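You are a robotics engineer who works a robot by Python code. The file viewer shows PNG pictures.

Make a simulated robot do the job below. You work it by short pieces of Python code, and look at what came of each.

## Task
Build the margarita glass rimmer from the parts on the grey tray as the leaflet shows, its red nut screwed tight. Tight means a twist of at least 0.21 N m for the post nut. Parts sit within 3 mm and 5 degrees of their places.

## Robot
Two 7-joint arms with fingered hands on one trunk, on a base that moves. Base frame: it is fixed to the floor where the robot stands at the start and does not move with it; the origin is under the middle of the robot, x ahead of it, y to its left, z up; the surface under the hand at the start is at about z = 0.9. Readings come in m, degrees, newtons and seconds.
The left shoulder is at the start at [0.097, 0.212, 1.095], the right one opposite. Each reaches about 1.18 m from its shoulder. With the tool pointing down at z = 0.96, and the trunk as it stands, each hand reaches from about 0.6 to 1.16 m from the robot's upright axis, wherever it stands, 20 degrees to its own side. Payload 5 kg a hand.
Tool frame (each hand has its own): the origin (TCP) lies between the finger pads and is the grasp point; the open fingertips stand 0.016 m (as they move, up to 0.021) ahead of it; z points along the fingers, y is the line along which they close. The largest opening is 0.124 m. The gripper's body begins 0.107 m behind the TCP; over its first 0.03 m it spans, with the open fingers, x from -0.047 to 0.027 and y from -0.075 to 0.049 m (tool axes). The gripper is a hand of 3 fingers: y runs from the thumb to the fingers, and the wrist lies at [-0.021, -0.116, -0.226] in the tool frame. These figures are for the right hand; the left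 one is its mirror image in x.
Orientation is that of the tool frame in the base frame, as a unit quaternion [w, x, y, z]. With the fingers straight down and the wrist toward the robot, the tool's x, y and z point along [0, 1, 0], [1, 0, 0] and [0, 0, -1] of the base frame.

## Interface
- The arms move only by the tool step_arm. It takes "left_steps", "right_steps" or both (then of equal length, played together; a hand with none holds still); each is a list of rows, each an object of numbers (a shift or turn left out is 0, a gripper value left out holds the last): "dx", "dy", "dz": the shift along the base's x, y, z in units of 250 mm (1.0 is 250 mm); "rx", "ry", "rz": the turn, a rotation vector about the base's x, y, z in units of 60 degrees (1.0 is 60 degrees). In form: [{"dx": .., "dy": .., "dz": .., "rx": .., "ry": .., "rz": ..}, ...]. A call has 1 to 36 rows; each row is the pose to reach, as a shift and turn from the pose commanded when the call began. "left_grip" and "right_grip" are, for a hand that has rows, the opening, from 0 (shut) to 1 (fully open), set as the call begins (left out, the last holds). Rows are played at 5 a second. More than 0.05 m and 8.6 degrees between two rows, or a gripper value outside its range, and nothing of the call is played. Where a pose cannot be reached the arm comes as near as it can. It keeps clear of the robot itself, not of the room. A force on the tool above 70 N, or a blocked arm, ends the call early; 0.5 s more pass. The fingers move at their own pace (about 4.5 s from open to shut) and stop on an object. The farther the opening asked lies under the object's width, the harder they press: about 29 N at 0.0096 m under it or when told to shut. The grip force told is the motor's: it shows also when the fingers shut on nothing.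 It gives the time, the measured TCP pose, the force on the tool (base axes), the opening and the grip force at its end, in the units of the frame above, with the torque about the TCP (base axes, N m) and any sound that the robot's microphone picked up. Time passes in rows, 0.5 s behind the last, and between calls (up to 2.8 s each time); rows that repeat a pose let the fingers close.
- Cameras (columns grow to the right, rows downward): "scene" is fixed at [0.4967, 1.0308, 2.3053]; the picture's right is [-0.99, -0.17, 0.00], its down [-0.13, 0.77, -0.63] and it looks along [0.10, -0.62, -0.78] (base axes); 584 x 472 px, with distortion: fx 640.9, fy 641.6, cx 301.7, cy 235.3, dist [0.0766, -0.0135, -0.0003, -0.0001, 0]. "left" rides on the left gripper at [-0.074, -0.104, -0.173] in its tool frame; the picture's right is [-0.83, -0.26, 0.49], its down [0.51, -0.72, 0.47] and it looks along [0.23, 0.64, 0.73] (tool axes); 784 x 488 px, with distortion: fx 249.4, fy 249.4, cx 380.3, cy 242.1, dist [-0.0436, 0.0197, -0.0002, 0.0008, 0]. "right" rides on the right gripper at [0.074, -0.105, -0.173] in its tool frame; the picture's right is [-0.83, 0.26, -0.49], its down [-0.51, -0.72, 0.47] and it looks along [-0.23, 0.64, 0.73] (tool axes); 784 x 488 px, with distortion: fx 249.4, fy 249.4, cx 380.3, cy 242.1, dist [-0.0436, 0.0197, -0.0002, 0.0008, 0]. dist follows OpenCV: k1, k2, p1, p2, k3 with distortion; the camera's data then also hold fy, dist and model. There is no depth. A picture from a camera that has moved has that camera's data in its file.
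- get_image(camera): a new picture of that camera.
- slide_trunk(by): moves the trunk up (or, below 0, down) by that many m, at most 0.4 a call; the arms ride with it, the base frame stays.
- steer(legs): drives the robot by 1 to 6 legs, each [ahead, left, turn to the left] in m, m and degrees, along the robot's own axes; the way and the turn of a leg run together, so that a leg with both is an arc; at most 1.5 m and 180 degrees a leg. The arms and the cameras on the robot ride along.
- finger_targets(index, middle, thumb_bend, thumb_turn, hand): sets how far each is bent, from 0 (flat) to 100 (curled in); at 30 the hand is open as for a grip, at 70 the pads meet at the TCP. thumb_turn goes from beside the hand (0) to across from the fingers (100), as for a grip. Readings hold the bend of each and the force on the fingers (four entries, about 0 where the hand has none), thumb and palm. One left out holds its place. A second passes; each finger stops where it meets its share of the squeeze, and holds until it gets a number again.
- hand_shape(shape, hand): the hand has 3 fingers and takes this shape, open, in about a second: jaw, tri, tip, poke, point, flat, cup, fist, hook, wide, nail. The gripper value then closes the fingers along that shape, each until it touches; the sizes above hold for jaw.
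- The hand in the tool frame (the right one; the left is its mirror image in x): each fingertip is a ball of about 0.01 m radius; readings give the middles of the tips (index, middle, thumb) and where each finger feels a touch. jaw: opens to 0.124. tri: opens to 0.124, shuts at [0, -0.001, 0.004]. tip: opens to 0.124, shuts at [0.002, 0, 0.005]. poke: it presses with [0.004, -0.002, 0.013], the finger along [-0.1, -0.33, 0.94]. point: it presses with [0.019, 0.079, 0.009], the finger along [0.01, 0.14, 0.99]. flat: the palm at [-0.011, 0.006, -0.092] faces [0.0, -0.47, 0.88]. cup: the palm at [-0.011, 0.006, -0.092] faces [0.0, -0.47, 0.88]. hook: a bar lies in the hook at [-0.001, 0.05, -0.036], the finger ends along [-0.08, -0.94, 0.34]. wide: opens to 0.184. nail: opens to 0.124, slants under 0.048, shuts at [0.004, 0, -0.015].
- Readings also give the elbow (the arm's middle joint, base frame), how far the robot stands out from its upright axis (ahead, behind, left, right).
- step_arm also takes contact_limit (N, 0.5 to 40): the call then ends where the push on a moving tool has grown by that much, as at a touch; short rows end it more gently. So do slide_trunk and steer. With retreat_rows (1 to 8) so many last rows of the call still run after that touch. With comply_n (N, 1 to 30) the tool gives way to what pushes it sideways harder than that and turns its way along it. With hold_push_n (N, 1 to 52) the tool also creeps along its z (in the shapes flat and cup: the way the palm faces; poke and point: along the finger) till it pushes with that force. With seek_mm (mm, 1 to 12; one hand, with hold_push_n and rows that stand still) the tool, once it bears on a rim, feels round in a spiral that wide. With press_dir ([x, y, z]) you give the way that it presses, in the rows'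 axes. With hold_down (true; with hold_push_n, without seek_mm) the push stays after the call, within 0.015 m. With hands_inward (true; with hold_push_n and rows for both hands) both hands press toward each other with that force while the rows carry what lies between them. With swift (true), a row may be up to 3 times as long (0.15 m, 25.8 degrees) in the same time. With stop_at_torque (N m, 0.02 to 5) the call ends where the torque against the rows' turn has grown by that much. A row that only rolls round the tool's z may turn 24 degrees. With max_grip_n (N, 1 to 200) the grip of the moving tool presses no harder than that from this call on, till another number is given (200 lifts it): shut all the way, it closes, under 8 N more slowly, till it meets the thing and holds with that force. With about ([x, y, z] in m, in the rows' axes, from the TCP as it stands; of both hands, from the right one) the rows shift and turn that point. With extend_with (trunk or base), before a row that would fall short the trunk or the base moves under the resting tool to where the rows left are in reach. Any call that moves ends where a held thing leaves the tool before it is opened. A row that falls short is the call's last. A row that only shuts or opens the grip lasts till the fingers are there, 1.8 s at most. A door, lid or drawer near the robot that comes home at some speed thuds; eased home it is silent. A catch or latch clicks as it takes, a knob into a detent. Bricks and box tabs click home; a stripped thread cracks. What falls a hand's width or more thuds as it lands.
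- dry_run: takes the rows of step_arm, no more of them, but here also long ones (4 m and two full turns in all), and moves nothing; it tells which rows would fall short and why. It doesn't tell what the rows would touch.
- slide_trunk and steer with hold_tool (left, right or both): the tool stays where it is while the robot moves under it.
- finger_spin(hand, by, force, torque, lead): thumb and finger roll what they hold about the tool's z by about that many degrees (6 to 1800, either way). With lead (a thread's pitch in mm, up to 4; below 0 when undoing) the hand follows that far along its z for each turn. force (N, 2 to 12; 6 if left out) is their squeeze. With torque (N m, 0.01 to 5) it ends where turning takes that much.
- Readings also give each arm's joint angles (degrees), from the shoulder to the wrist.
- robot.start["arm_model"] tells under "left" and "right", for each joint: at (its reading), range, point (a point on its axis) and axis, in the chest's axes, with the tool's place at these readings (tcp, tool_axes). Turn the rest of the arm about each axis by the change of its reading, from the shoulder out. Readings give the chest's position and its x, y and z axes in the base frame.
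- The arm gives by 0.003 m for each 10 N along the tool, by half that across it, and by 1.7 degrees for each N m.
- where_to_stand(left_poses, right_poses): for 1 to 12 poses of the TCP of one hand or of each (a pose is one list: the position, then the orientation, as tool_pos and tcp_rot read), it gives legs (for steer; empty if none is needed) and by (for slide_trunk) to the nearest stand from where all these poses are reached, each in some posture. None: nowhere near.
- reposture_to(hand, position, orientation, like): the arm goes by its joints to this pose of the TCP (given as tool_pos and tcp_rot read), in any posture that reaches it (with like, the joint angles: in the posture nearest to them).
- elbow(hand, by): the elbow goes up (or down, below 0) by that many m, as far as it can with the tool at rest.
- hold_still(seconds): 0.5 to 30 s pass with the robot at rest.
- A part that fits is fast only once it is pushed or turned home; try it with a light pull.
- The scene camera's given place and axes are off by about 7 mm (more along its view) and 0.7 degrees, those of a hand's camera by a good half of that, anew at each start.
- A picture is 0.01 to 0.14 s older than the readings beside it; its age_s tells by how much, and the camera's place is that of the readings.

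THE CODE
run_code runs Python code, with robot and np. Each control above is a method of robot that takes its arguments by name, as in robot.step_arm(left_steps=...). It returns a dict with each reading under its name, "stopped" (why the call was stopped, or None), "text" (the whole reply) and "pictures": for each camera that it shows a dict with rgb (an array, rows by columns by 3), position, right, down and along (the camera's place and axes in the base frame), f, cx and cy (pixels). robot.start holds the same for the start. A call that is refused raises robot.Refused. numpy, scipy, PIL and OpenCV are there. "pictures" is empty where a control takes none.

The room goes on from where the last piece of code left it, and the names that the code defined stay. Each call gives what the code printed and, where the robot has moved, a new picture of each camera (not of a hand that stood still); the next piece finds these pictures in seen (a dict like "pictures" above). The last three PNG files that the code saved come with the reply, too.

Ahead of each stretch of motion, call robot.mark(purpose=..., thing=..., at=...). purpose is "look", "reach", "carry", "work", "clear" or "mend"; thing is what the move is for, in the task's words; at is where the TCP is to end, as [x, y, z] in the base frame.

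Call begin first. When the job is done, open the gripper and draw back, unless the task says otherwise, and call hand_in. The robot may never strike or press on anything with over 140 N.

Request:
begin()

```text
The code runs in /workdir/runs/start0.
t: 0.0
left_tool_pos: [0.5546, 0.3532, 1.1616]
left_tcp_rot: [0.001, 0.707, 0.708, 0.0]
left_wrist_force: [0.3, 0.7, -0.7]
left_ft_torque: [0.0, 0.0, -0.01]
left_finger_gap: 0.1238
left_grasp_force: 0.0
left_shape: jaw
left_bend: [30.0, 30.0, 30.0, 97.0]
left_finger forces: [0.1, 0.0, 0.0, 0.0, 0.0, 0.0]
left_fingertips: [[-0.009, 0.0709, 0.004], [0.016, 0.071, 0.0053], [0.0, -0.0728, 0.0021]]
left_joint angles: [107.1, 65.3, -20.0, 126.6, 82.8, -115.2, 46.5]
left_elbow: [0.3057, 0.6416, 1.0611]
right_tool_pos: [0.7122, -0.146, 1.1711]
right_tcp_rot: [0.0, 0.707, 0.707, 0.001]
right_wrist_force: [0.2, -0.5, 0.9]
right_ft_torque: [0.01, -0.01, 0.02]
right_finger_gap: 0.1236
right_grasp_force: 0.2
right_shape: jaw
right_bend: [30.0, 30.0, 30.0, 97.0]
right_finger forces: [0.0, 0.0, 0.0, 0.0, 0.1, 0.1]
right_fingertips: [[0.009, 0.0707, 0.0041], [-0.0158, 0.0721, 0.0051], [0.0, -0.0731, 0.0014]]
right_joint angles: [123.2, 37.3, -45.4, 110.1, 64.9, -115.2, 54.9]
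right_elbow: [0.4959, -0.4819, 1.1036]
trunk travel left (down, up): [-0.284, 0.28]
robot x, y, heading: [0.0003, -0.0002, -0.0]
stands out: [0.809, 0.296, 0.737, 0.575]
chest position: [0.0803, -0.0004, 1.1068]
chest axes: [[0.8116, 0.0, -0.5842], [0.0, 1.0, 0.0], [0.5842, 0.0, 0.8116]]
at 0 s; pictures: scene, right, left
```

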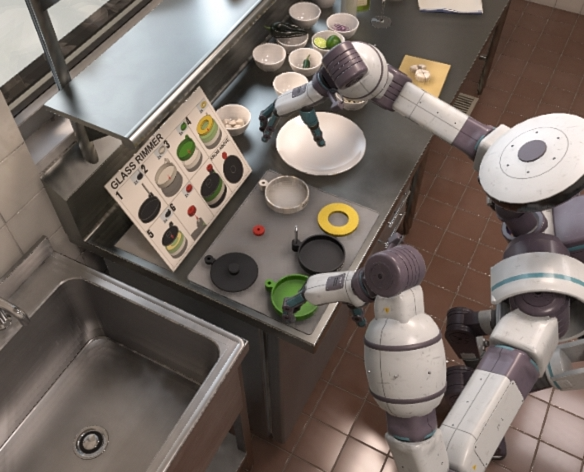

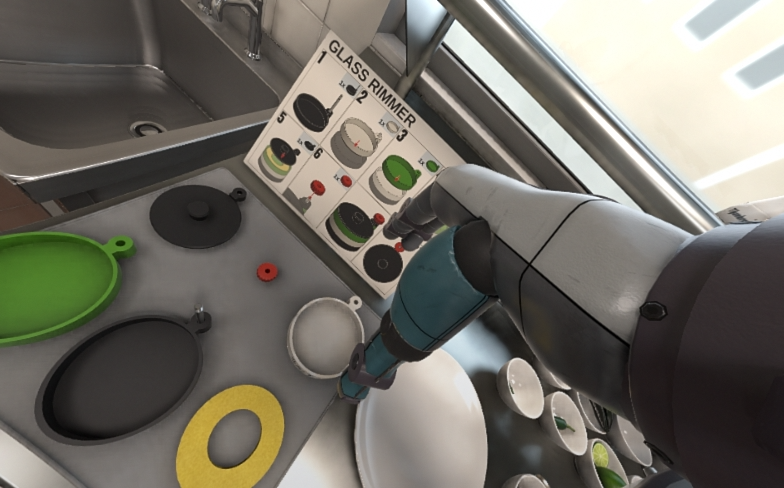

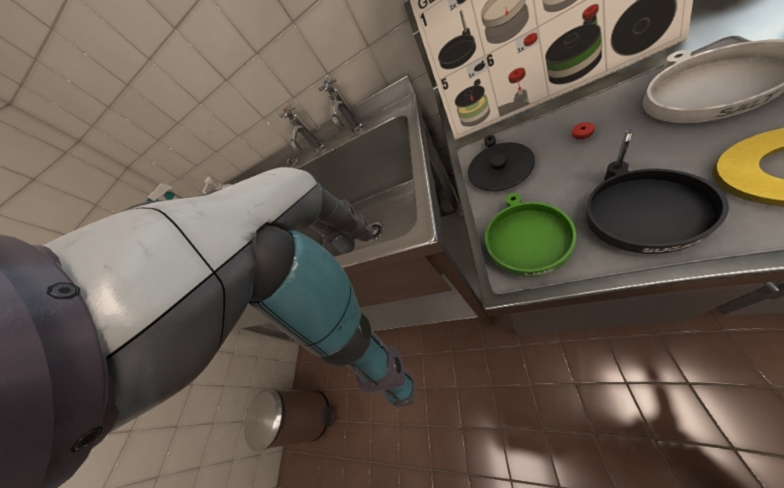

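```python
import numpy as np, cv2, json
from PIL import Image
S=robot.start
print(S.keys())
P=S['pictures']
for k,v in P.items():
    print(k,{a:(b if a!='rgb' else b.shape) for a,b in v.items()})
print(json.dumps(S['arm_model']))
def crop(pic,x0,y0,x1,y1,s,name):
    im=Image.fromarray(pic['rgb'] if isinstance(pic,dict) else pic).crop((x0,y0,x1,y1)).resize((int((x1-x0)*s),int((y1-y0)*s)),Image.BICUBIC)
    im.save(name)
crop(P['scene'],95,75,265,280,5,'a.png')
crop(P['right'],235,20,475,300,4,'b.png')
crop(P['left'],400,0,720,150,4,'c.png')
```

```text
dict_keys(['stopped', 'text', 't', 'left_tool_pos', 'left_tcp_rot', 'left_wrist_force', 'left_ft_torque', 'left_finger_gap', 'left_grasp_force', 'left_shape', 'left_bend', 'left_finger forces', 'left_fingertips', 'left_joint angles', 'left_elbow', 'right_tool_pos', 'right_tcp_rot', 'right_wrist_force', 'right_ft_torque', 'right_finger_gap', 'right_grasp_force', 'right_shape', 'right_bend', 'right_finger forces', 'right_fingertips', 'right_joint angles', 'right_elbow', 'trunk travel left (down, up)', 'robot x, y, heading', 'stands out', 'chest position', 'chest axes', 'pictures', 'arm_model'])
scene {'position': array([0.4967, 1.0308, 2.3053]), 'right': array([-0.9861, -0.1663,  0.    ]), 'down': array([-0.1298,  0.7696, -0.6252]), 'along': array([ 0.104 , -0.6165, -0.7804]), 'f': 640.9, 'cx': 301.7, 'cy': 235.3, 'fy': 641.6, 'dist': array([ 0.0766, -0.0135, -0.0003, -0.0001,  0.    ]), 'model': 'radial', 'age_s': 0.032, 'rgb': (472, 584, 3)}
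right {'position': array([ 0.6082, -0.0727,  1.3455]), 'right': array([ 0.26  , -0.8307,  0.4922]), 'down': array([-0.7216, -0.5059, -0.4726]), 'along': array([ 0.6416, -0.2323, -0.731 ]), 'f': 249.4, 'cx': 380.3, 'cy': 242.1, 'fy': 249.4, 'dist': array([-0.0436,  0.0197, -0.0002,  0.0008,  0.    ]), 'model': 'radial', 'age_s': 0.045, 'rgb': (488, 784, 3)}
left {'position': array([0.4494, 0.2805, 1.3356]), 'right': array([-0.2602, -0.8304, -0.4925]), 'down': array([-0.7216,  0.5062, -0.4723]), 'along': array([ 0.6416,  0.2324, -0.7309]), 'f': 249.4, 'cx': 380.3, 'cy': 242.1, 'fy': 249.4, 'dist': array([-0.0436,  0.0197, -0.0002,  0.0008,  0.    ]), 'model': 'radial', 'age_s': 0.031, 'rgb': (488, 784, 3)}
{"left": {"at": [107.12, 65.32, -20.04, 126.55, 82.79, -115.17, 46.51], "range": [[-66.0, 170.0], [-23.0, 147.0], [-147.0, 147.0], [2.0, 144.0], [-164.0, 164.0], [-115.0, 115.0], [-172.0, 172.0]], "point": [[0.02, 0.1279, 0.0], [0.02, 0.2117, 0.0], [0.0773, 0.3421, 0.0176], [0.2116, 0.6413, 0.0943], [0.1924, 0.5717, 0.221], [0.1261, 0.3747, 0.4377], [0.1787, 0.3747, 0.4214]], "axis": [[0.0, -1.0, 0.0], [-0.2943, 0.0, 0.9557], [-0.399, -0.9087, -0.1229], [0.9167, -0.3922, -0.0763], [0.2207, 0.6561, -0.7217], [-0.2154, -0.6889, -0.6922], [-0.9548, -0.0001, 0.2972]], "slides": [false, false, false, false, false, false, false], "tcp": [0.3518, 0.3533, 0.3222], "tool_axes": [[-0.0004, 1.0, -0.0008], [0.812, 0.0008, 0.5837], [0.5837, -0.0004, -0.812]]}, "right": {"at": [123.23, 37.28, -45.39, 110.1, 64.95, -115.17, 54.87], "range": [[-66.0, 170.0], [-23.0, 147.0], [-147.0, 147.0], [2.0, 144.0], [-164.0, 164.0], [-115.0, 115.0], [-172.0, 172.0]], "point": [[0.02, -0.128, 0.0], [0.02, -0.2117, 0.0], [0.1155, -0.2987, 0.0626], [0.3375, -0.4812, 0.2382], [0.3242, -0.39, 0.3512], [0.2486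, -0.1678, 0.5385], [0.3012, -0.1678, 0.5222]], "axis": [[0.0, -1.0, 0.0], [0.548, 0.0, -0.8365], [0.6656, -0.6057, 0.436], [-0.7459, -0.5588, 0.3623], [-0.2515, 0.7401, 0.6238], [0.2428, -0.5756, 0.7808], [0.9549, 0.0001, -0.2969]], "slides": [false, false, false, false, false, false, false], "tcp": [0.4743, -0.1464, 0.423], "tool_axes": [[0.0, 1.0, 0.0003], [0.8118, -0.0002, 0.5839], [0.5839, 0.0002, -0.8118]]}}
at 0 s; pictures: a.png, b.png, c.png
```

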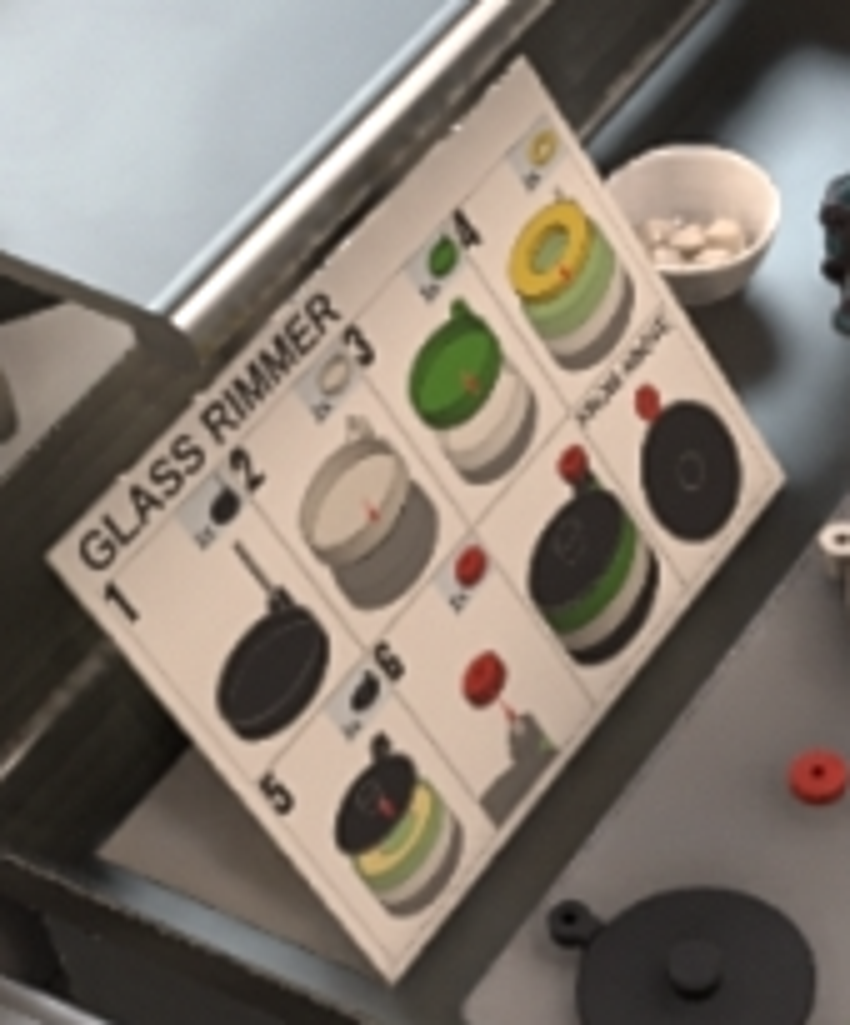

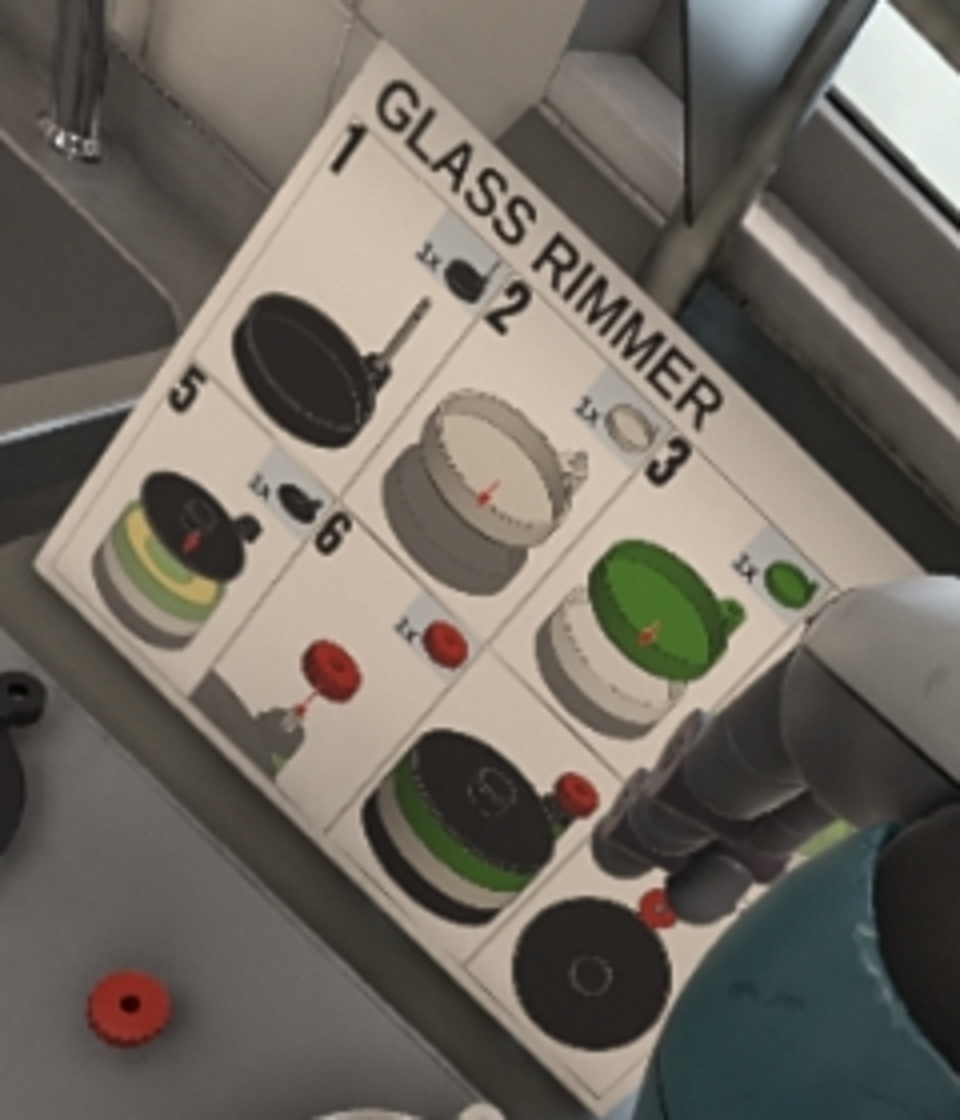

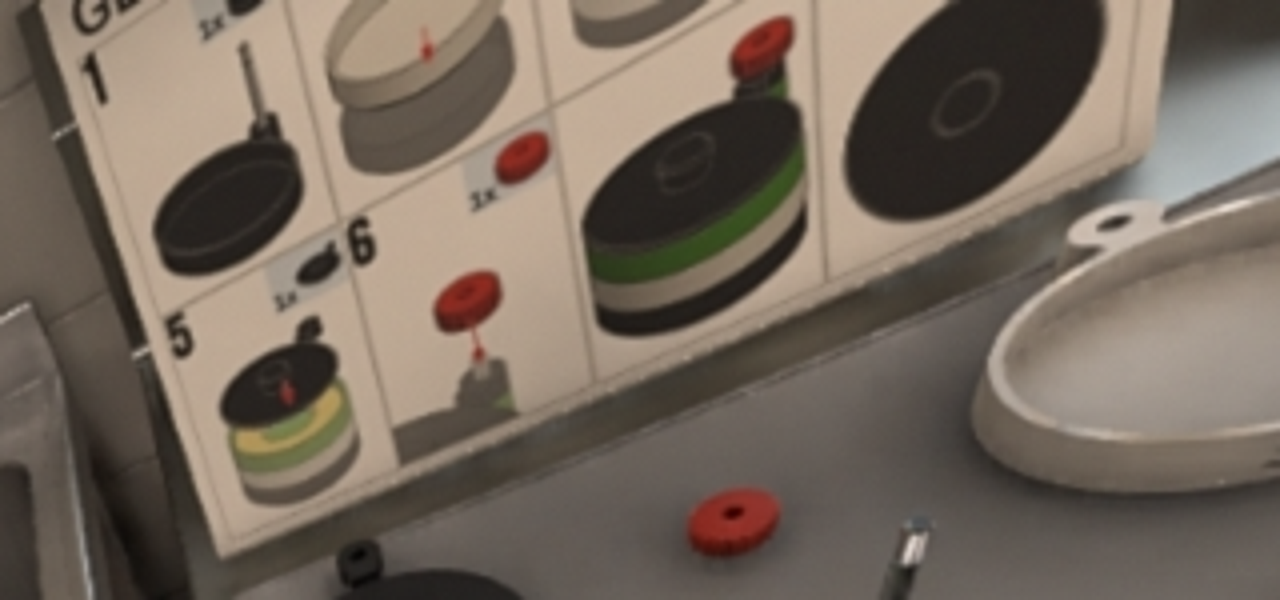

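```python
crop(P['scene'],180,160,390,340,5,'a.png')
crop(P['right'],0,170,400,488,3,'b.png')
crop(P['left'],450,30,784,310,3.5,'c.png')
```

```text
at 0 s; pictures: a.png, b.png, c.png
```

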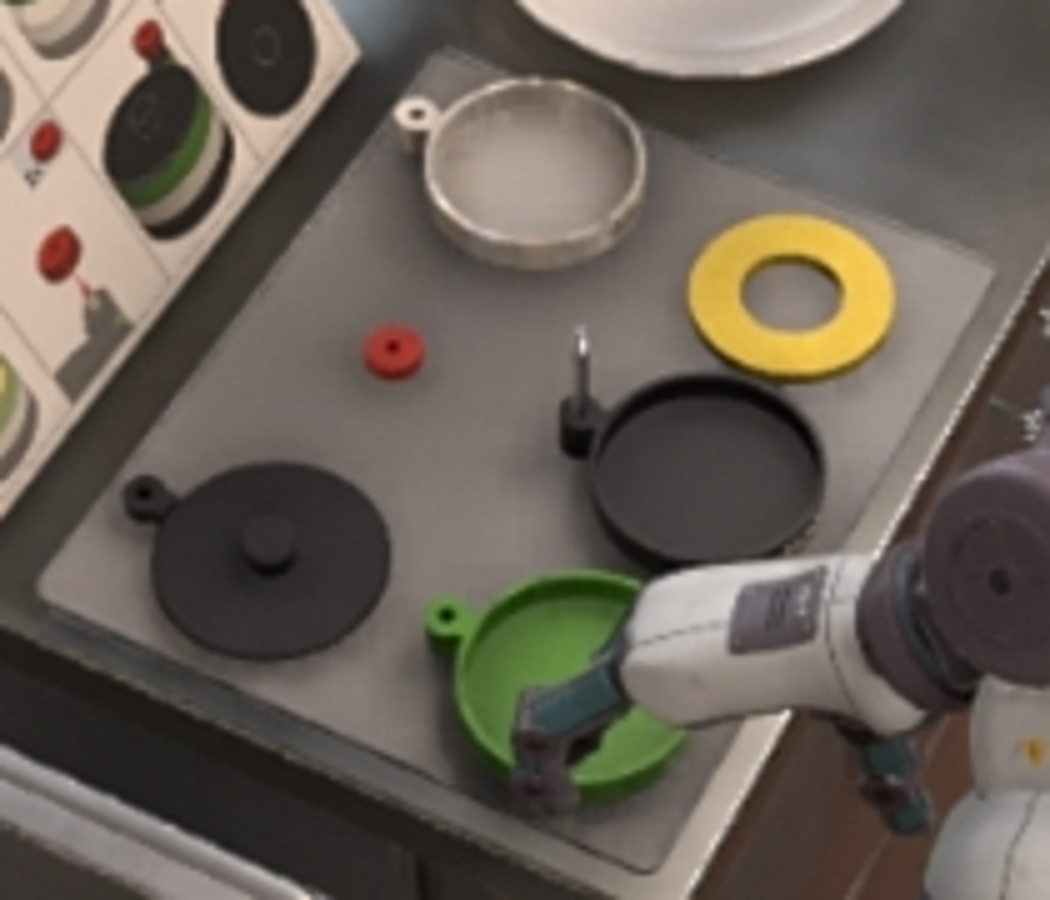

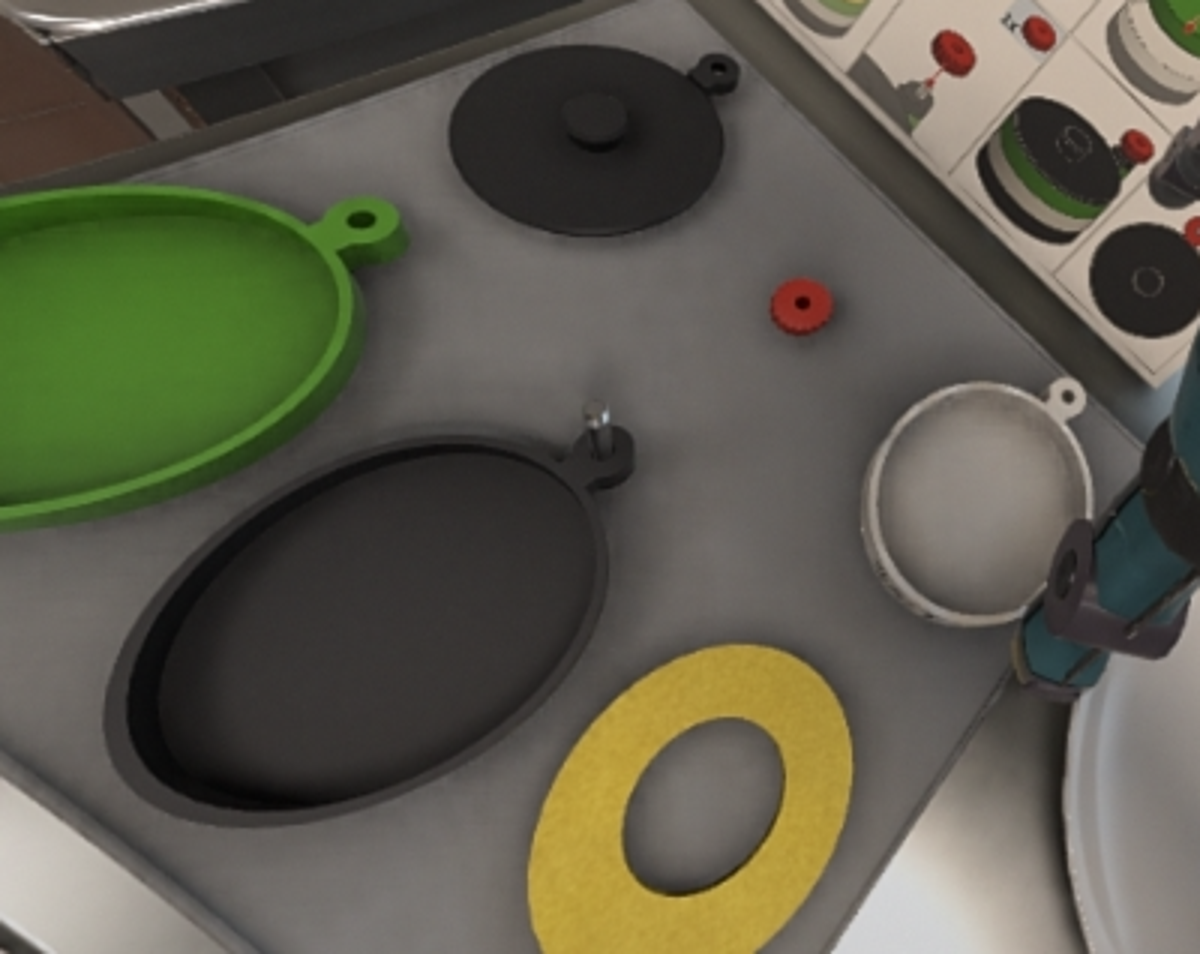

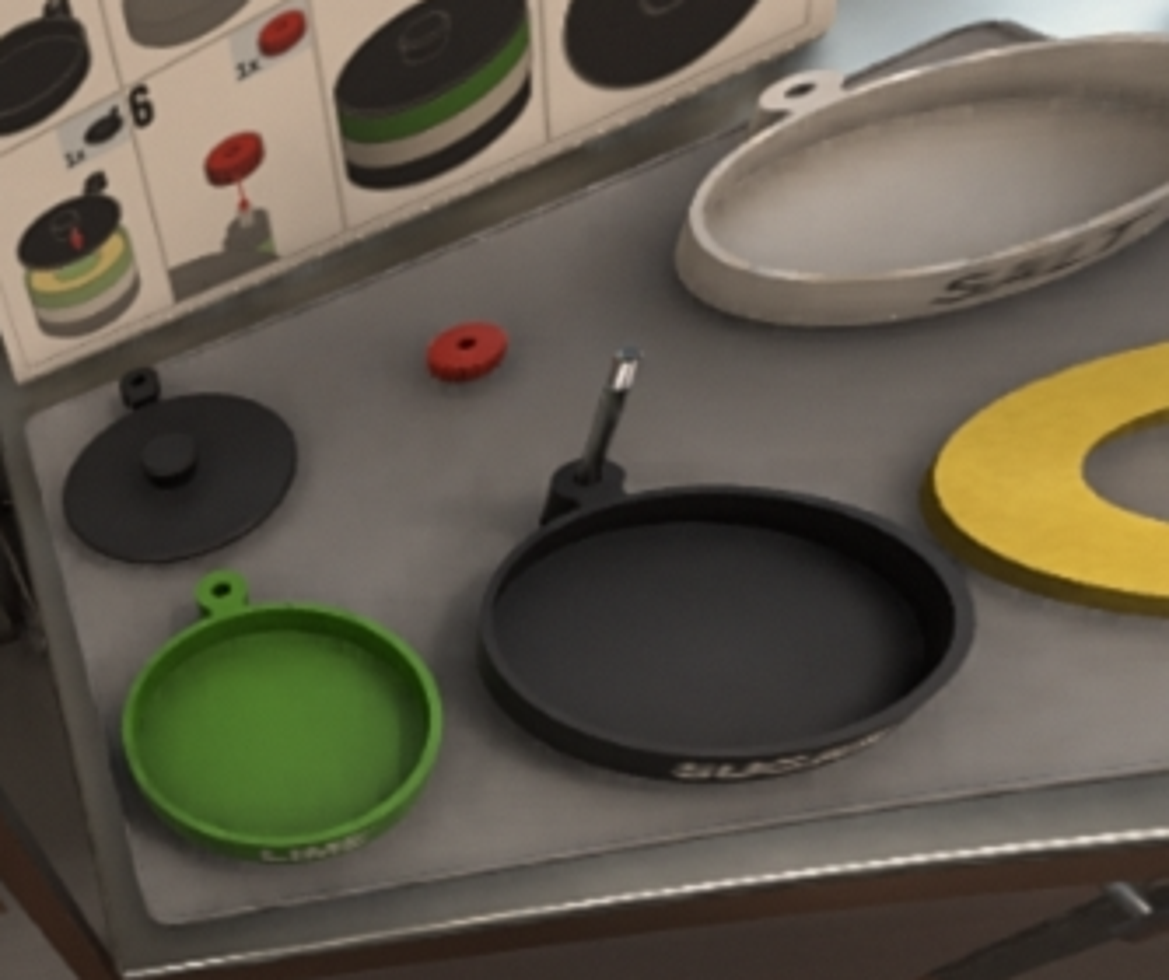

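```python
from scipy.spatial.transform import Rotation as Rot
from scipy.optimize import least_squares
def camR(p):
    M=np.array([p['right'],p['down'],p['along']],float)
    U,_,Vt=np.linalg.svd(M); return U@Vt
def camK(p): return np.array([[p['f'],0,p['cx']],[0,p.get('fy',p['f']),p['cy']],[0,0,1.]])
def proj(p,X):
    X=np.atleast_2d(np.array(X,float)); c=(X-p['position'])@camR(p).T
    x=c[:,0]/c[:,2]; y=c[:,1]/c[:,2]; k1,k2,p1,p2,k3=p['dist']; r2=x*x+y*y
    d=1+k1*r2+k2*r2*r2+k3*r2**3
    xd=x*d+2*p1*x*y+p2*(r2+2*x*x); yd=y*d+p1*(r2+2*y*y)+2*p2*x*y
    return np.c_[p['f']*xd+p['cx'],p.get('fy',p['f'])*yd+p['cy']]
def rays(p,uv):
    uv=np.atleast_2d(np.array(uv,float))
    n=cv2.undistortPointsIter(uv.reshape(-1,1,2),camK(p),np.array(p['dist']),None,None,(cv2.TERM_CRITERIA_COUNT|cv2.TERM_CRITERIA_EPS,100,1e-10)).reshape(-1,2)
    d=np.c_[n,np.ones(len(n))]@camR(p)
    return d/np.linalg.norm(d,axis=1)[:,None]
def onz(p,uv,z):
    d=rays(p,uv); t=(z-p['position'][2])/d[:,2]
    return p['position']+d*t[:,None]
def tri(obs):
    A=np.zeros((3,3)); b=np.zeros(3)
    for p,uv in obs:
        d=rays(p,uv)[0]; M=np.eye(3)-np.outer(d,d); A+=M; b+=M@p['position']
    X=np.linalg.solve(A,b)
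    return X,[np.round(proj(p,X)[0]-np.array(uv),1) for p,uv in obs]
def unc(u,v,x0,y0,s): return (x0+(u+.5)/s-.5,y0+(v+.5)/s-.5)
np.set_printoptions(precision=4,suppress=True,linewidth=150)
pts={'nut':[(393,346),(802,302),(466,343)],'green':[(446,615),(361,218),(221,589)],'white':[(416,113),(1067,397),(799,91)],'lid':[(144,493),(718,69),(139,381)],'post':[(581,330),(596,408),(627,356)],'knob':[(269,538),(594,115),(168,453)]}
OBS={}
for k,(a,b,c) in pts.items():
    o=[(P['scene'],unc(*a,180,160,5)),(P['right'],unc(*b,0,170,3)),(P['left'],unc(*c,450,30,3.5))]
    OBS[k]=o
    print(k,tri(o),tri(o[1:]))
```

```text
nut (array([ 0.793 , -0.0376,  0.9333]), [array([1.8, 5.4]), array([ 2.9, -2. ]), array([ 4.1, -6.8])]) (array([ 0.7945, -0.0339,  0.9197]), [array([ 0.1, -0.6]), array([0.6, 0.2])])
green (array([0.7271, 0.1381, 0.9456]), [array([2.1, 5. ]), array([ 1.3, -2.9]), array([ 4. , -6.4])]) (array([0.7287, 0.1449, 0.9304]), [array([ 0.2, -0.9]), array([0.6, 0.4])])
white (array([ 0.8149, -0.2024,  0.94  ]), [array([1.4, 5.9]), array([ 4.4, -1.3]), array([ 5.6, -7.9])]) (array([ 0.8133, -0.1978,  0.9315]), [array([ 0. , -0.4]), array([0.5, 0.1])])
lid (array([0.9012, 0.0827, 0.9344]), [array([2. , 5.5]), array([ 2.6, -2.6]), array([ 2.9, -4.8])]) (array([0.9042, 0.0885, 0.9219]), [array([ 0.2, -1.1]), array([0.7, 0.5])])
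post (array([ 0.6828, -0.0042,  1.0104]), [array([1.5, 5.4]), array([ 3.4, -2. ]), array([  7. , -10.1])]) (array([0.6828, 0.0004, 0.9973]), [array([ 0.1, -0.5]), array([0.5, 0.1])])
knob (array([0.8271, 0.1065, 0.9442]), [array([2.1, 5.4]), array([ 2.2, -2.7]), array([ 3.4, -5.7])]) (array([0.83  , 0.1128, 0.9302]), [array([ 0.1, -0.9]), array([0.6, 0.4])])
at 0 s; pictures: none, as the robot has not moved
```

```python
def adj(p,e):
    # e: 3 shift (camera axes, m), 3 rotvec (camera axes, rad)
    q=dict(p); R0=camR(p); R=Rot.from_rotvec(e[3:]).as_matrix().T@R0
    q['position']=np.array(p['position'])+R0.T@e[:3]; q['right'],q['down'],q['along']=R
    return q
names=['scene','right','left']
extra={'corner':[(0,(38,590)),(2,(25,420))],'corner2':[(0,(652,870)),(2,(158,922))]}
keys=list(OBS)
def res(x):
    r=[]; E=x[:18].reshape(3,6); X=x[18:].reshape(-1,3)
    cams=[adj(P[n],E[i]) for i,n in enumerate(names)]
    for j,k in enumerate(keys):
        for i in range(3):
            r+=list((proj(cams[i],X[j])[0]-OBS[k][i][1])/0.3)
    sig=np.array([[.005,.005,.008,.008,.008,.008]]+[[.0025,.0025,.004,.0045,.0045,.0045]]*2)
    r+=list((E/sig).ravel())
    return np.array(r)
x0=np.r_[np.zeros(18),np.concatenate([tri(OBS[k][1:])[0] for k in keys])]
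s=least_squares(res,x0); E=s.x[:18].reshape(3,6); print(E,s.cost); 
for k,X in zip(keys,s.x[18:].reshape(-1,3)): print(k,X)
C0={n:adj(P[n],E[i]) for i,n in enumerate(names)}
def ortho(p,z,xr,yr,ppm,name=None,grid=0.02):
    # rows: x decreasing, cols: y decreasing (as seen by the robot)
    xs=np.arange(xr[1],xr[0],-1/ppm); ys=np.arange(yr[1],yr[0],-1/ppm)
    XX,YY=np.meshgrid(xs,ys,indexing='ij')
    uv=proj(p,np.c_[XX.ravel(),YY.ravel(),np.full(XX.size,z)]).astype(np.float32)
    im=cv2.remap(p['rgb'],uv[:,0].reshape(XX.shape),uv[:,1].reshape(XX.shape),cv2.INTER_CUBIC)
    im=(255*(im/255.)**0.75).astype(np.uint8)
    if grid:
        for x in np.arange(np.ceil(xr[0]/grid),xr[1]/grid)*grid:
            r=int(round((xr[1]-x)*ppm)); cv2.putText(im,'%.3f'%x,(0,r+4),0,.4,(0,255,255),1)
            for y in np.arange(np.ceil(yr[0]/grid),yr[1]/grid)*grid:
                c=int(round((yr[1]-y)*ppm)); cv2.drawMarker(im,(c,r),(0,255,255),0,4,1)
        for y in np.arange(np.ceil(yr[0]/grid),yr[1]/grid)*grid:
            c=int(round((yr[1]-y)*ppm)); cv2.putText(im,'%d'%round(y*1000),(c-12,12),0,.35,(0,255,255),1)
    if name: Image.fromarray(im).save(name)
    return im
ortho(C0['right'],0.935,(0.48,0.96),(-0.26,0.26),2000,'a.png');ortho(C0['left'],0.935,(0.48,0.96),(-0.26,0.26),2000,'b.png');ortho(C0['scene'],0.935,(0.3,1.2),(-0.6,0.4),1000,'c.png',0.05);
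```

```text
[[ 0.0004  0.0052 -0.0031 -0.012   0.0026  0.0008]
 [-0.0003 -0.0006 -0.003   0.0017 -0.0003  0.0026]
 [ 0.0016 -0.0013  0.0008 -0.0022  0.0005  0.0001]] 3.91544245505164
nut [ 0.7928 -0.0323  0.922 ]
green [0.7266 0.1456 0.9345]
white [ 0.8126 -0.1967  0.9319]
lid [0.9017 0.0894 0.9248]
post [0.6814 0.002  0.9998]
knob [0.8275 0.1136 0.9339]
at 0 s; pictures: a.png, b.png, c.png
```

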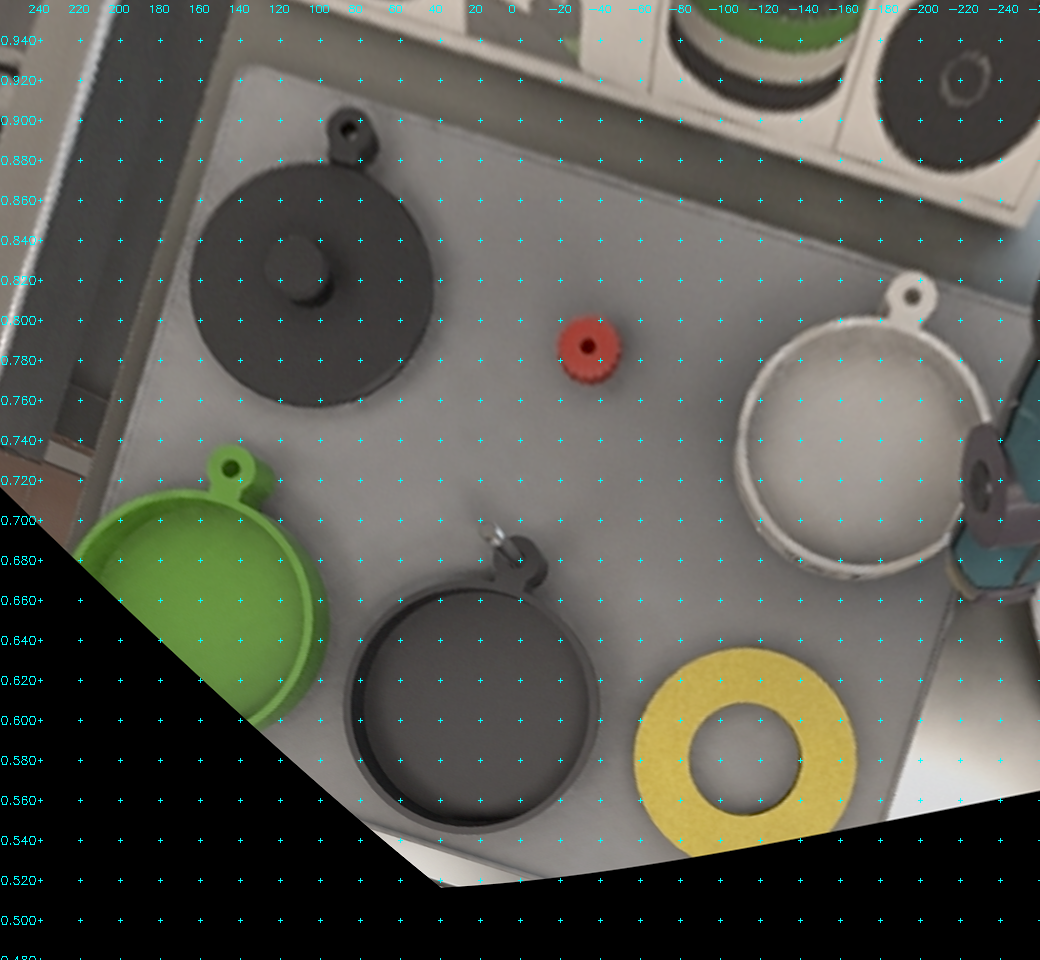

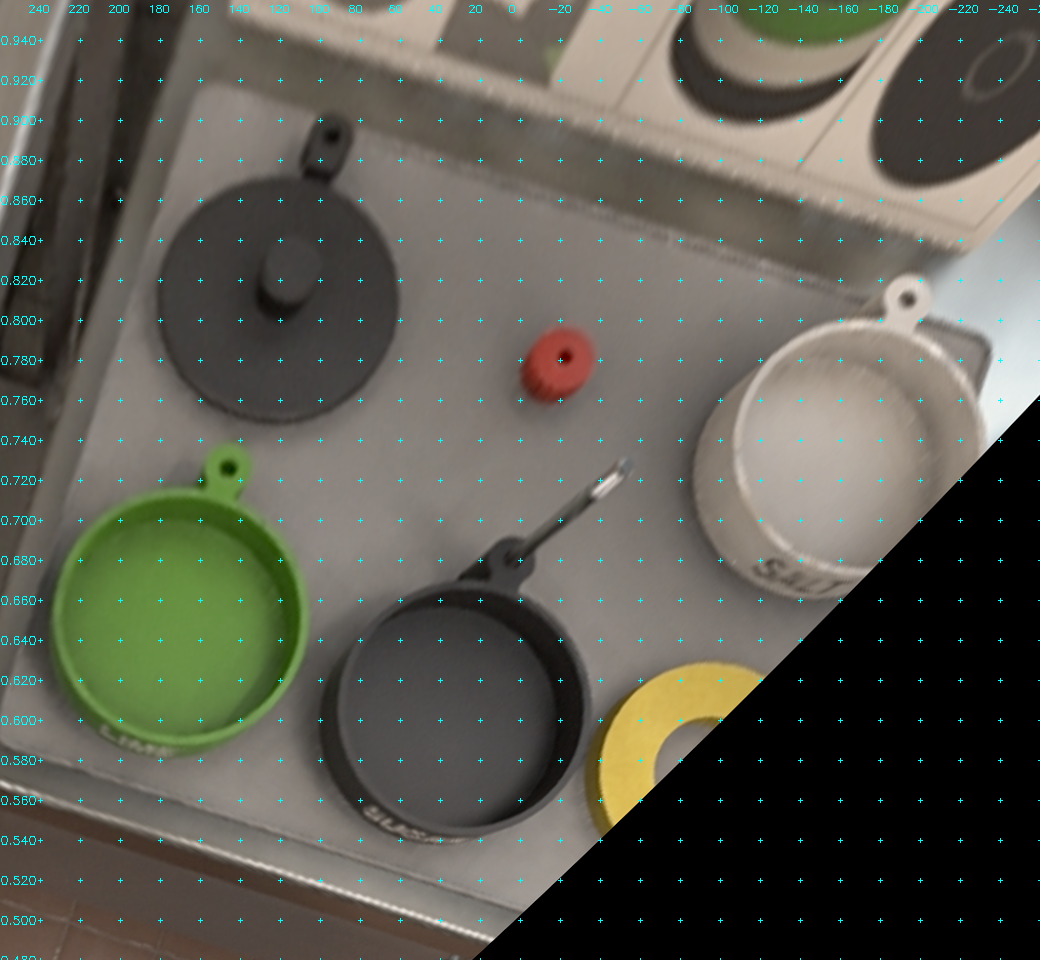

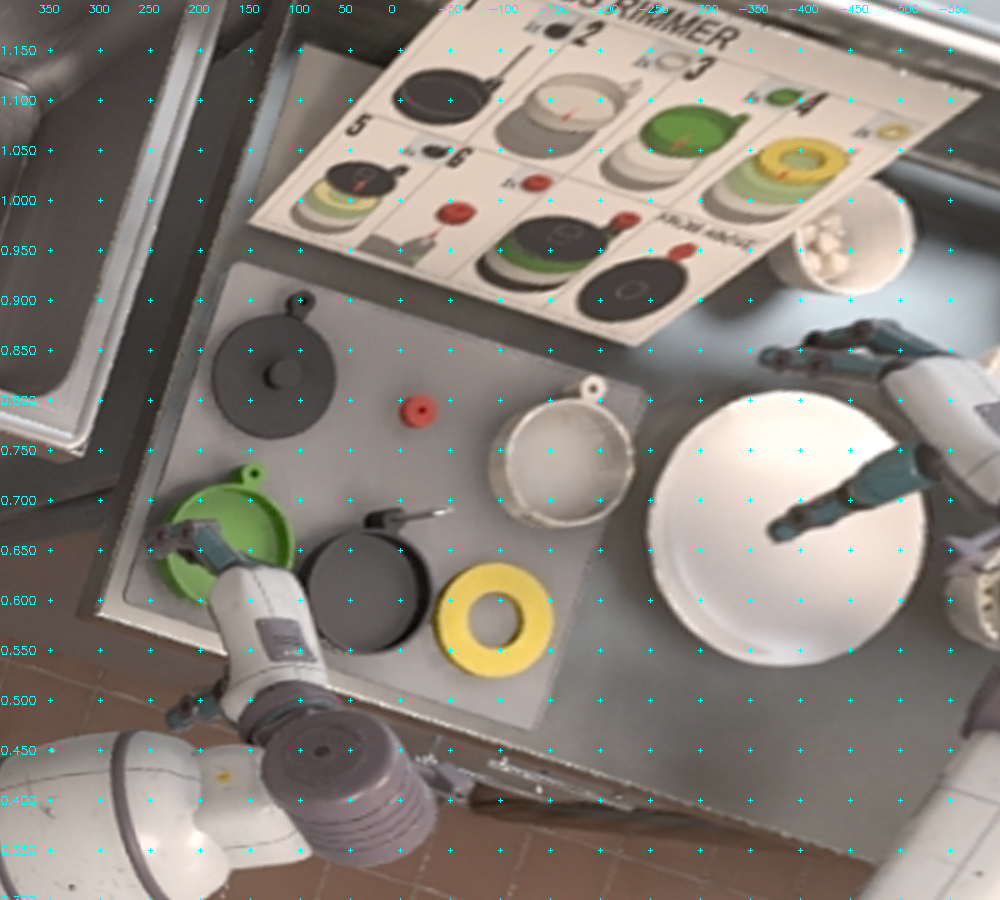

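```python
LAST=dict(S)
def q2R(q): return Rot.from_quat([q[1],q[2],q[3],q[0]])
def R2q(R): q=R.as_quat(); return [float(q[3]),float(q[0]),float(q[1]),float(q[2])]
RD=Rot.from_matrix(np.array([[0,1,0],[1,0,0],[0,0,-1.]]).T)
def head(h): return Rot.from_euler('z',h,degrees=True)*RD
def pose(h,r=None):
    r=r or LAST
    return np.array(r[h+'_tool_pos']),q2R(r[h+'_tcp_rot'])
def row(p0,R0,p,R):
    d=(np.array(p)-p0)/0.25; w=(R*R0.inv()).as_rotvec(degrees=True)/60
    return dict(dx=float(d[0]),dy=float(d[1]),dz=float(d[2]),rx=float(w[0]),ry=float(w[1]),rz=float(w[2]))
def dry(h,L):
    p0,R0=pose(h)
    r=robot.dry_run(**{h+'_steps':[row(p0,R0,p,head(a) if np.isscalar(a) else a) for p,a in L]})
    print(r['text'])
dry('right',[((0.737,-0.172,1.03),-53),((0.737,-0.172,0.928),-53),((0.737,-0.172,1.03),-53),((0.607,0.025,1.03),-53),((0.607,0.025,0.95),-53)])
dry('right',[((0.737,-0.172,1.03),25),((0.737,-0.172,0.928),25),((0.737,-0.172,1.03),25),((0.607,0.025,1.03),25),((0.607,0.025,0.95),25)])
dry('left',[((0.652,0.17,1.03),20),((0.652,0.17,0.928),20),((0.652,0.17,1.03),20),((0.607,0.025,1.03),20),((0.607,0.025,0.97),20)])
print(robot.where_to_stand(right_poses=[[0.737,-0.172,0.928]+R2q(head(-53)),[0.607,0.025,1.04]+R2q(head(-53)),[0.607,0.025,0.95]+R2q(head(-53))])['text'])
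```

```text
every row is in reach
right fingertips at the last pose, as now bent (base frame): [[0.658, -0.027, 0.947], [0.638, -0.043, 0.946], [0.565, 0.082, 0.95]]
every row is in reach
right fingertips at the last pose, as now bent (base frame): [[0.668, 0.063, 0.947], [0.68, 0.04, 0.946], [0.543, -0.006, 0.95]]
every row is in reach
left fingertips at the last pose, as now bent (base frame): [[0.677, 0.041, 0.967], [0.668, 0.064, 0.966], [0.54, 0.001, 0.969]]
legs: []
by: 0.0
at 0 s; pictures: scene
```

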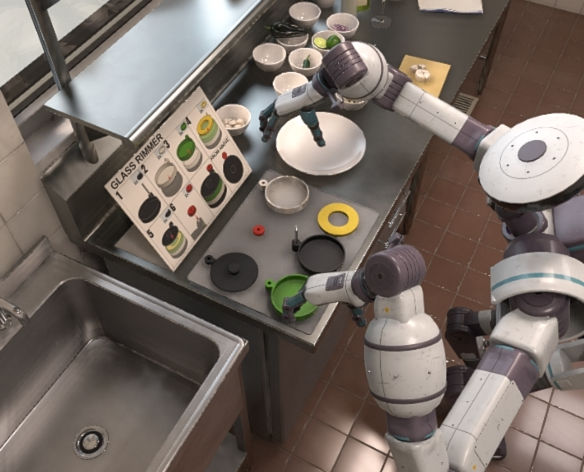

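```python
AM=S['arm_model']
def chest(r=None):
    r=r or LAST
    return np.array(r['chest position']),np.array(r['chest axes']).T
def fk(h,q,ch=None):
    m=AM[h]; R=np.eye(3); t=np.zeros(3); pts=[]
    for i in range(7):
        a=np.array(m['axis'][i]); a/=np.linalg.norm(a); p=np.array(m['point'][i])
        pts.append(R@p+t)
        Ri=Rot.from_rotvec(a*np.radians(q[i]-m['at'][i])).as_matrix()
        t=R@(p-Ri@p)+t; R=R@Ri
    cp,cR=ch or chest()
    return cp+cR@(R@np.array(m['tcp'])+t), Rot.from_matrix(cR@R@np.array(m['tool_axes']).T), np.array([cp+cR@p for p in pts])
print(fk('right',AM['right']['at']))
def ik(h,p,R,ez=None,q0=None,ch=None):
    m=AM[h]; lo,hi=np.array(m['range']).T
    q0=np.clip(np.array(q0 if q0 is not None else LAST[h+'_joint angles']),lo+.5,hi-.5)
    def f(q):
        a,b,c=fk(h,q,ch)
        return np.r_[(a-p)*1000,(b*R.inv()).as_rotvec()*300,(c[3][2]-ez)*20 if ez else 0,(q-q0)*0.003]
    s=least_squares(f,q0,bounds=(lo,hi)); return s.x,np.linalg.norm(s.fun[:6]),fk(h,s.x,ch)[2]
for p,a in [((0.737,-0.172,1.03),-53),((0.737,-0.172,0.928),-53),((0.607,0.025,1.03),-53),((0.607,0.025,0.95),-53),((0.58,-0.11,0.92),30),((0.68,0.0,1.0),70)]:
    for ez in (1.0,1.1,1.25):
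        q,e,c=ik('right',np.array(p),head(a),ez); print(p,a,q.round(0),round(e,2),c[3].round(3),c[5].round(3))
```

```text
(array([ 0.7124, -0.1468,  1.173 ]), Rotation.from_matrix(array([[ 0.0002,  1.    , -0.0004],
                            [ 1.    , -0.0002,  0.0002],
                            [ 0.0002, -0.0004, -1.    ]])), array([[ 0.0965, -0.1284,  1.0951],
       [ 0.0965, -0.2121,  1.0951],
       [ 0.2106, -0.2991,  1.0901],
       [ 0.4934, -0.4816,  1.103 ],
       [ 0.5486, -0.3904,  1.2024],
       [ 0.5967, -0.1682,  1.3986],
       [ 0.6298, -0.1682,  1.3547]]))
(0.737, -0.172, 1.03) -53 [ 141.   40.  -88.  110.   71. -115.  114.] 0.13 [ 0.472 -0.494  1.195] [ 0.65  -0.093  1.256]
(0.737, -0.172, 1.03) -53 [ 141.   40.  -88.  110.   71. -115.  114.] 0.07 [ 0.472 -0.494  1.196] [ 0.65  -0.092  1.256]
(0.737, -0.172, 1.03) -53 [ 150.   40. -100.  110.   77. -108.  116.] 0.0 [ 0.456 -0.49   1.25 ] [ 0.65  -0.092  1.256]
(0.737, -0.172, 0.928) -53 [ 127.   41.  -84.  113.   61. -115.  116.] 0.08 [ 0.481 -0.499  1.108] [ 0.65  -0.093  1.154]
(0.737, -0.172, 0.928) -53 [ 127.   41.  -84.  113.   61. -115.  116.] 0.01 [ 0.481 -0.499  1.108] [ 0.65  -0.092  1.154]
(0.737, -0.172, 0.928) -53 [ 151.   38. -113.  113.   74.  -97.  124.] 0.0 [ 0.462 -0.482  1.249] [ 0.65  -0.092  1.154]
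(0.607, 0.025, 1.03) -53 [ 150.   19.  -94.  115.   92. -115.  143.] 0.16 [ 0.519 -0.338  1.286] [0.52  0.104 1.256]
(0.607, 0.025, 1.03) -53 [ 150.   19.  -94.  115.   92. -115.  143.] 0.11 [ 0.519 -0.338  1.286] [0.52  0.104 1.256]
(0.607, 0.025, 1.03) -53 [ 150.   19.  -94.  115.   92. -115.  143.] 0.02 [ 0.518 -0.337  1.286] [0.52  0.105 1.256]
(0.607, 0.025, 0.95) -53 [ 142.   19.  -95.  118.   84. -115.  147.] 0.13 [ 0.543 -0.336  1.221] [0.52  0.104 1.176]
(0.607, 0.025, 0.95) -53 [ 142.   19.  -95.  118.   84. -115.  147.] 0.07 [ 0.543 -0.336  1.221] [0.52  0.104 1.176]
(0.607, 0.025, 0.95) -53 [ 146.   19.  -99.  118.   87. -111.  148.] 0.0 [ 0.535 -0.332  1.25 ] [0.52  0.105 1.176]
(0.58, -0.11, 0.92) 30 [103.  55. -56. 138.  65. -84.  46.] 0.0 [ 0.377 -0.589  1.   ] [ 0.49  -0.186  1.146]
(0.58, -0.11, 0.92) 30 [126.  60. -82. 138.  68. -71.  52.] 0.0 [ 0.366 -0.609  1.1  ] [ 0.49  -0.186  1.146]
(0.58, -0.11, 0.92) 30 [ 161.   56. -122.  138.   70.  -52.   60.] 0.0 [ 0.346 -0.592  1.249] [ 0.49  -0.186  1.146]
(0.68, 0.0, 1.0) 70 [109.  35. -52. 110.  86. -84.  -0.] 0.0 [ 0.496 -0.46   1.   ] [ 0.66  -0.116  1.226]
(0.68, 0.0, 1.0) 70 [125.  41. -72. 110.  95. -69.  -0.] 0.0 [ 0.48  -0.501  1.1  ] [ 0.66  -0.116  1.226]
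(0.68, 0.0, 1.0) 70 [ 151.   41. -105.  110.  112.  -49.   -6.] 0.0 [ 0.446 -0.503  1.249] [ 0.66  -0.116  1.226]
at 0 s; pictures: none, as the robot has not moved
```

```python
CMD={h:pose(h) for h in ('left','right')}
VIEWS=[]
def keep(r,tag):
    for c,p in r['pictures'].items():
        v=dict(p); v['cam']=c; v['tag']=tag; v['r']={k:x for k,x in r.items() if k not in('pictures','text')}
        VIEWS.append(v)
keep(S,'start')
def show(r,hs=('left','right')):
    print('t',r['t'],'stopped',r['stopped'])
    for h in hs:
        p,R=pose(h,r); e=(R*RD.inv()).as_euler('ZYX',degrees=True)
        print(h,p,'ypr',e.round(2),'F',r[h+'_wrist_force'],'T',r[h+'_ft_torque'],'gap',r[h+'_finger_gap'],'g',r[h+'_grasp_force'],'ff',r[h+'_finger forces'],'tips',r[h+'_fingertips'],r[h+'_bend'])
    for k in r:
        if k not in S: print('  ',k,r[k])
def upd(r,tag=None):
    LAST.update({k:v for k,v in r.items() if k!='pictures'})
    if tag: keep(r,tag)
    return r
def asR(a): return head(a) if np.isscalar(a) else a
def path(h,W,v=0.03,w=6.0,blend=0.03,n=None):
    # smooth way through waypoints W [(pos, heading or Rotation)], corners rounded; v m, w deg a row at the most
    p0,R0=CMD[h]
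    X=np.array([np.zeros(6)]+[np.r_[np.array(p)-p0,(asR(a)*R0.inv()).as_rotvec(degrees=True)*v/w] for p,a in W])
    Q=[X[0]]
    for i in range(1,len(X)-1):
        a,b=X[i-1]-X[i],X[i+1]-X[i]; la,lb=np.linalg.norm(a),np.linalg.norm(b)
        A=X[i]+a/la*min(blend,la/2); B=X[i]+b/lb*min(blend,lb/2)
        for t in np.linspace(0,1,12): Q.append((1-t)**2*A+2*t*(1-t)*X[i]+t*t*B)
    Q.append(X[-1]); Q=np.array(Q); D=np.diff(Q,axis=0)
    s=np.r_[0,np.cumsum(np.maximum(np.linalg.norm(D[:,:3],axis=1),np.linalg.norm(D[:,3:],axis=1))+1e-9)]
    if n is None: n=int(np.ceil(s[-1]/v))+2
    sp=np.minimum(1,np.minimum(np.arange(1,n+1),np.arange(n,0,-1))/3.); u=np.cumsum(sp)/sp.sum()*s[-1]
    Y=np.array([np.interp(u,s,Q[:,k]) for k in range(6)]).T
    return [(p0+y[:3],Rot.from_rotvec(y[3:]*w/v,degrees=True)*R0) for y in Y]
def go(tag=None,left=None,right=None,v=0.03,w=6.0,blend=0.03,hold=0,**kw):
    W={h:x for h,x in (('left',left),('right',right)) if x is not None}
    n=max(len(path(h,x,v,w,blend)) for h,x in W.items())
    PP={h:path(h,x,v,w,blend,n) for h,x in W.items()}
    for h in PP: kw[h+'_steps']=[row(*CMD[h],p,R) for p,R in PP[h]+[PP[h][-1]]*hold]
    r=upd(robot.step_arm(**kw),tag)
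    for h in PP: CMD[h]=PP[h][-1] if not (r['stopped'] or 'hold_push_n' in kw or 'comply_n' in kw) else pose(h,r)
    show(r,list(PP)); return r
robot.mark(purpose='reach',thing='white tray',at=[0.737,-0.172,0.975])
r=upd(robot.hand_shape(shape='wide',hand='right')); show(r,['right'])
r=go('w1',right=[((0.728,-0.163,1.075),-32)],right_grip=0.86)
print(r['text']); print(list(r['pictures']))
```

```text
t 0.9 stopped None
right [ 0.7122 -0.146   1.1712] ypr [-0.   -0.08  0.08] F [-0.7, 0.6, -0.4] T [-0.02, -0.01, 0.02] gap 0.1813 g 0.0 ff [0.0, 0.2, 0.0, 0.0, 0.0, 0.1] tips [[0.0089, 0.0997, -0.0165], [-0.0167, 0.0991, -0.0159], [-0.0001, -0.1022, -0.0175]] [16.0, 18.0, 0.0, 100.0]
t 3.2 stopped None
right [ 0.7286 -0.1627  1.0775] ypr [-32.1    0.21  -0.15] F [-0.8, -0.4, 0.5] T [-0.01, 0.0, 0.02] gap 0.1583 g 0.1 ff [0.0, 0.0, 0.0, 0.0, 0.1, 0.0] tips [[0.0087, 0.0877, -0.007], [-0.0158, 0.0884, -0.007], [0.0007, -0.0904, -0.0079]] [23.0, 23.0, 0.0, 100.0]
   right joints allow a turn about the tool's z of [100.0, -240.0]
t: 3.2
left_tool_pos: [0.5545, 0.3532, 1.1615]
left_tcp_rot: [0.001, 0.707, 0.708, 0.0]
left_wrist_force: [0.2, 0.2, 0.9]
left_ft_torque: [0.01, 0.0, -0.02]
left_finger_gap: 0.1238
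left_grasp_force: 0.1
left_shape: jaw
left_bend: [30.0, 30.0, 30.0, 97.0]
left_finger forces: [0.1, 0.0, 0.0, 0.1, 0.0, 0.1]
left_fingertips: [[-0.009, 0.0709, 0.004], [0.016, 0.071, 0.0053], [0.0, -0.0728, 0.0021]]
left_joint angles: [106.9, 65.4, -20.0, 126.6, 82.7, -115.0, 46.5]
left_elbow: [0.3068, 0.6425, 1.0599]
right_tool_pos: [0.7286, -0.1627, 1.0775]
right_tcp_rot: [-0.001, 0.875, 0.484, -0.002]
right_wrist_force: [-0.8, -0.4, 0.5]
right_ft_torque: [-0.01, 0.0, 0.02]
right_finger_gap: 0.1583
right_grasp_force: 0.1
right_shape: wide
right_bend: [23.0, 23.0, 0.0, 100.0]
right_finger forces: [0.0, 0.0, 0.0, 0.0, 0.1, 0.0]
right_fingertips: [[0.0087, 0.0877, -0.007], [-0.0158, 0.0884, -0.007], [0.0007, -0.0904, -0.0079]]
right_joint angles: [135.0, 42.8, -74.8, 112.7, 66.4, -112.6, 91.6]
right_elbow: [0.4633, -0.5106, 1.165]
right joints allow a turn about the tool's z of: [100.0, -240.0]
trunk travel left (down, up): [-0.284, 0.28]
robot x, y, heading: [0.0003, -0.0002, -0.0]
stands out: [0.824, 0.296, 0.737, 0.596]
chest position: [0.081, 0.0002, 1.1066]
chest axes: [[0.8121, 0.0, -0.5836], [0.0, 1.0, 0.0], [0.5836, 0.0, 0.8121]]
[]
at 3 s; pictures: scene, right
```

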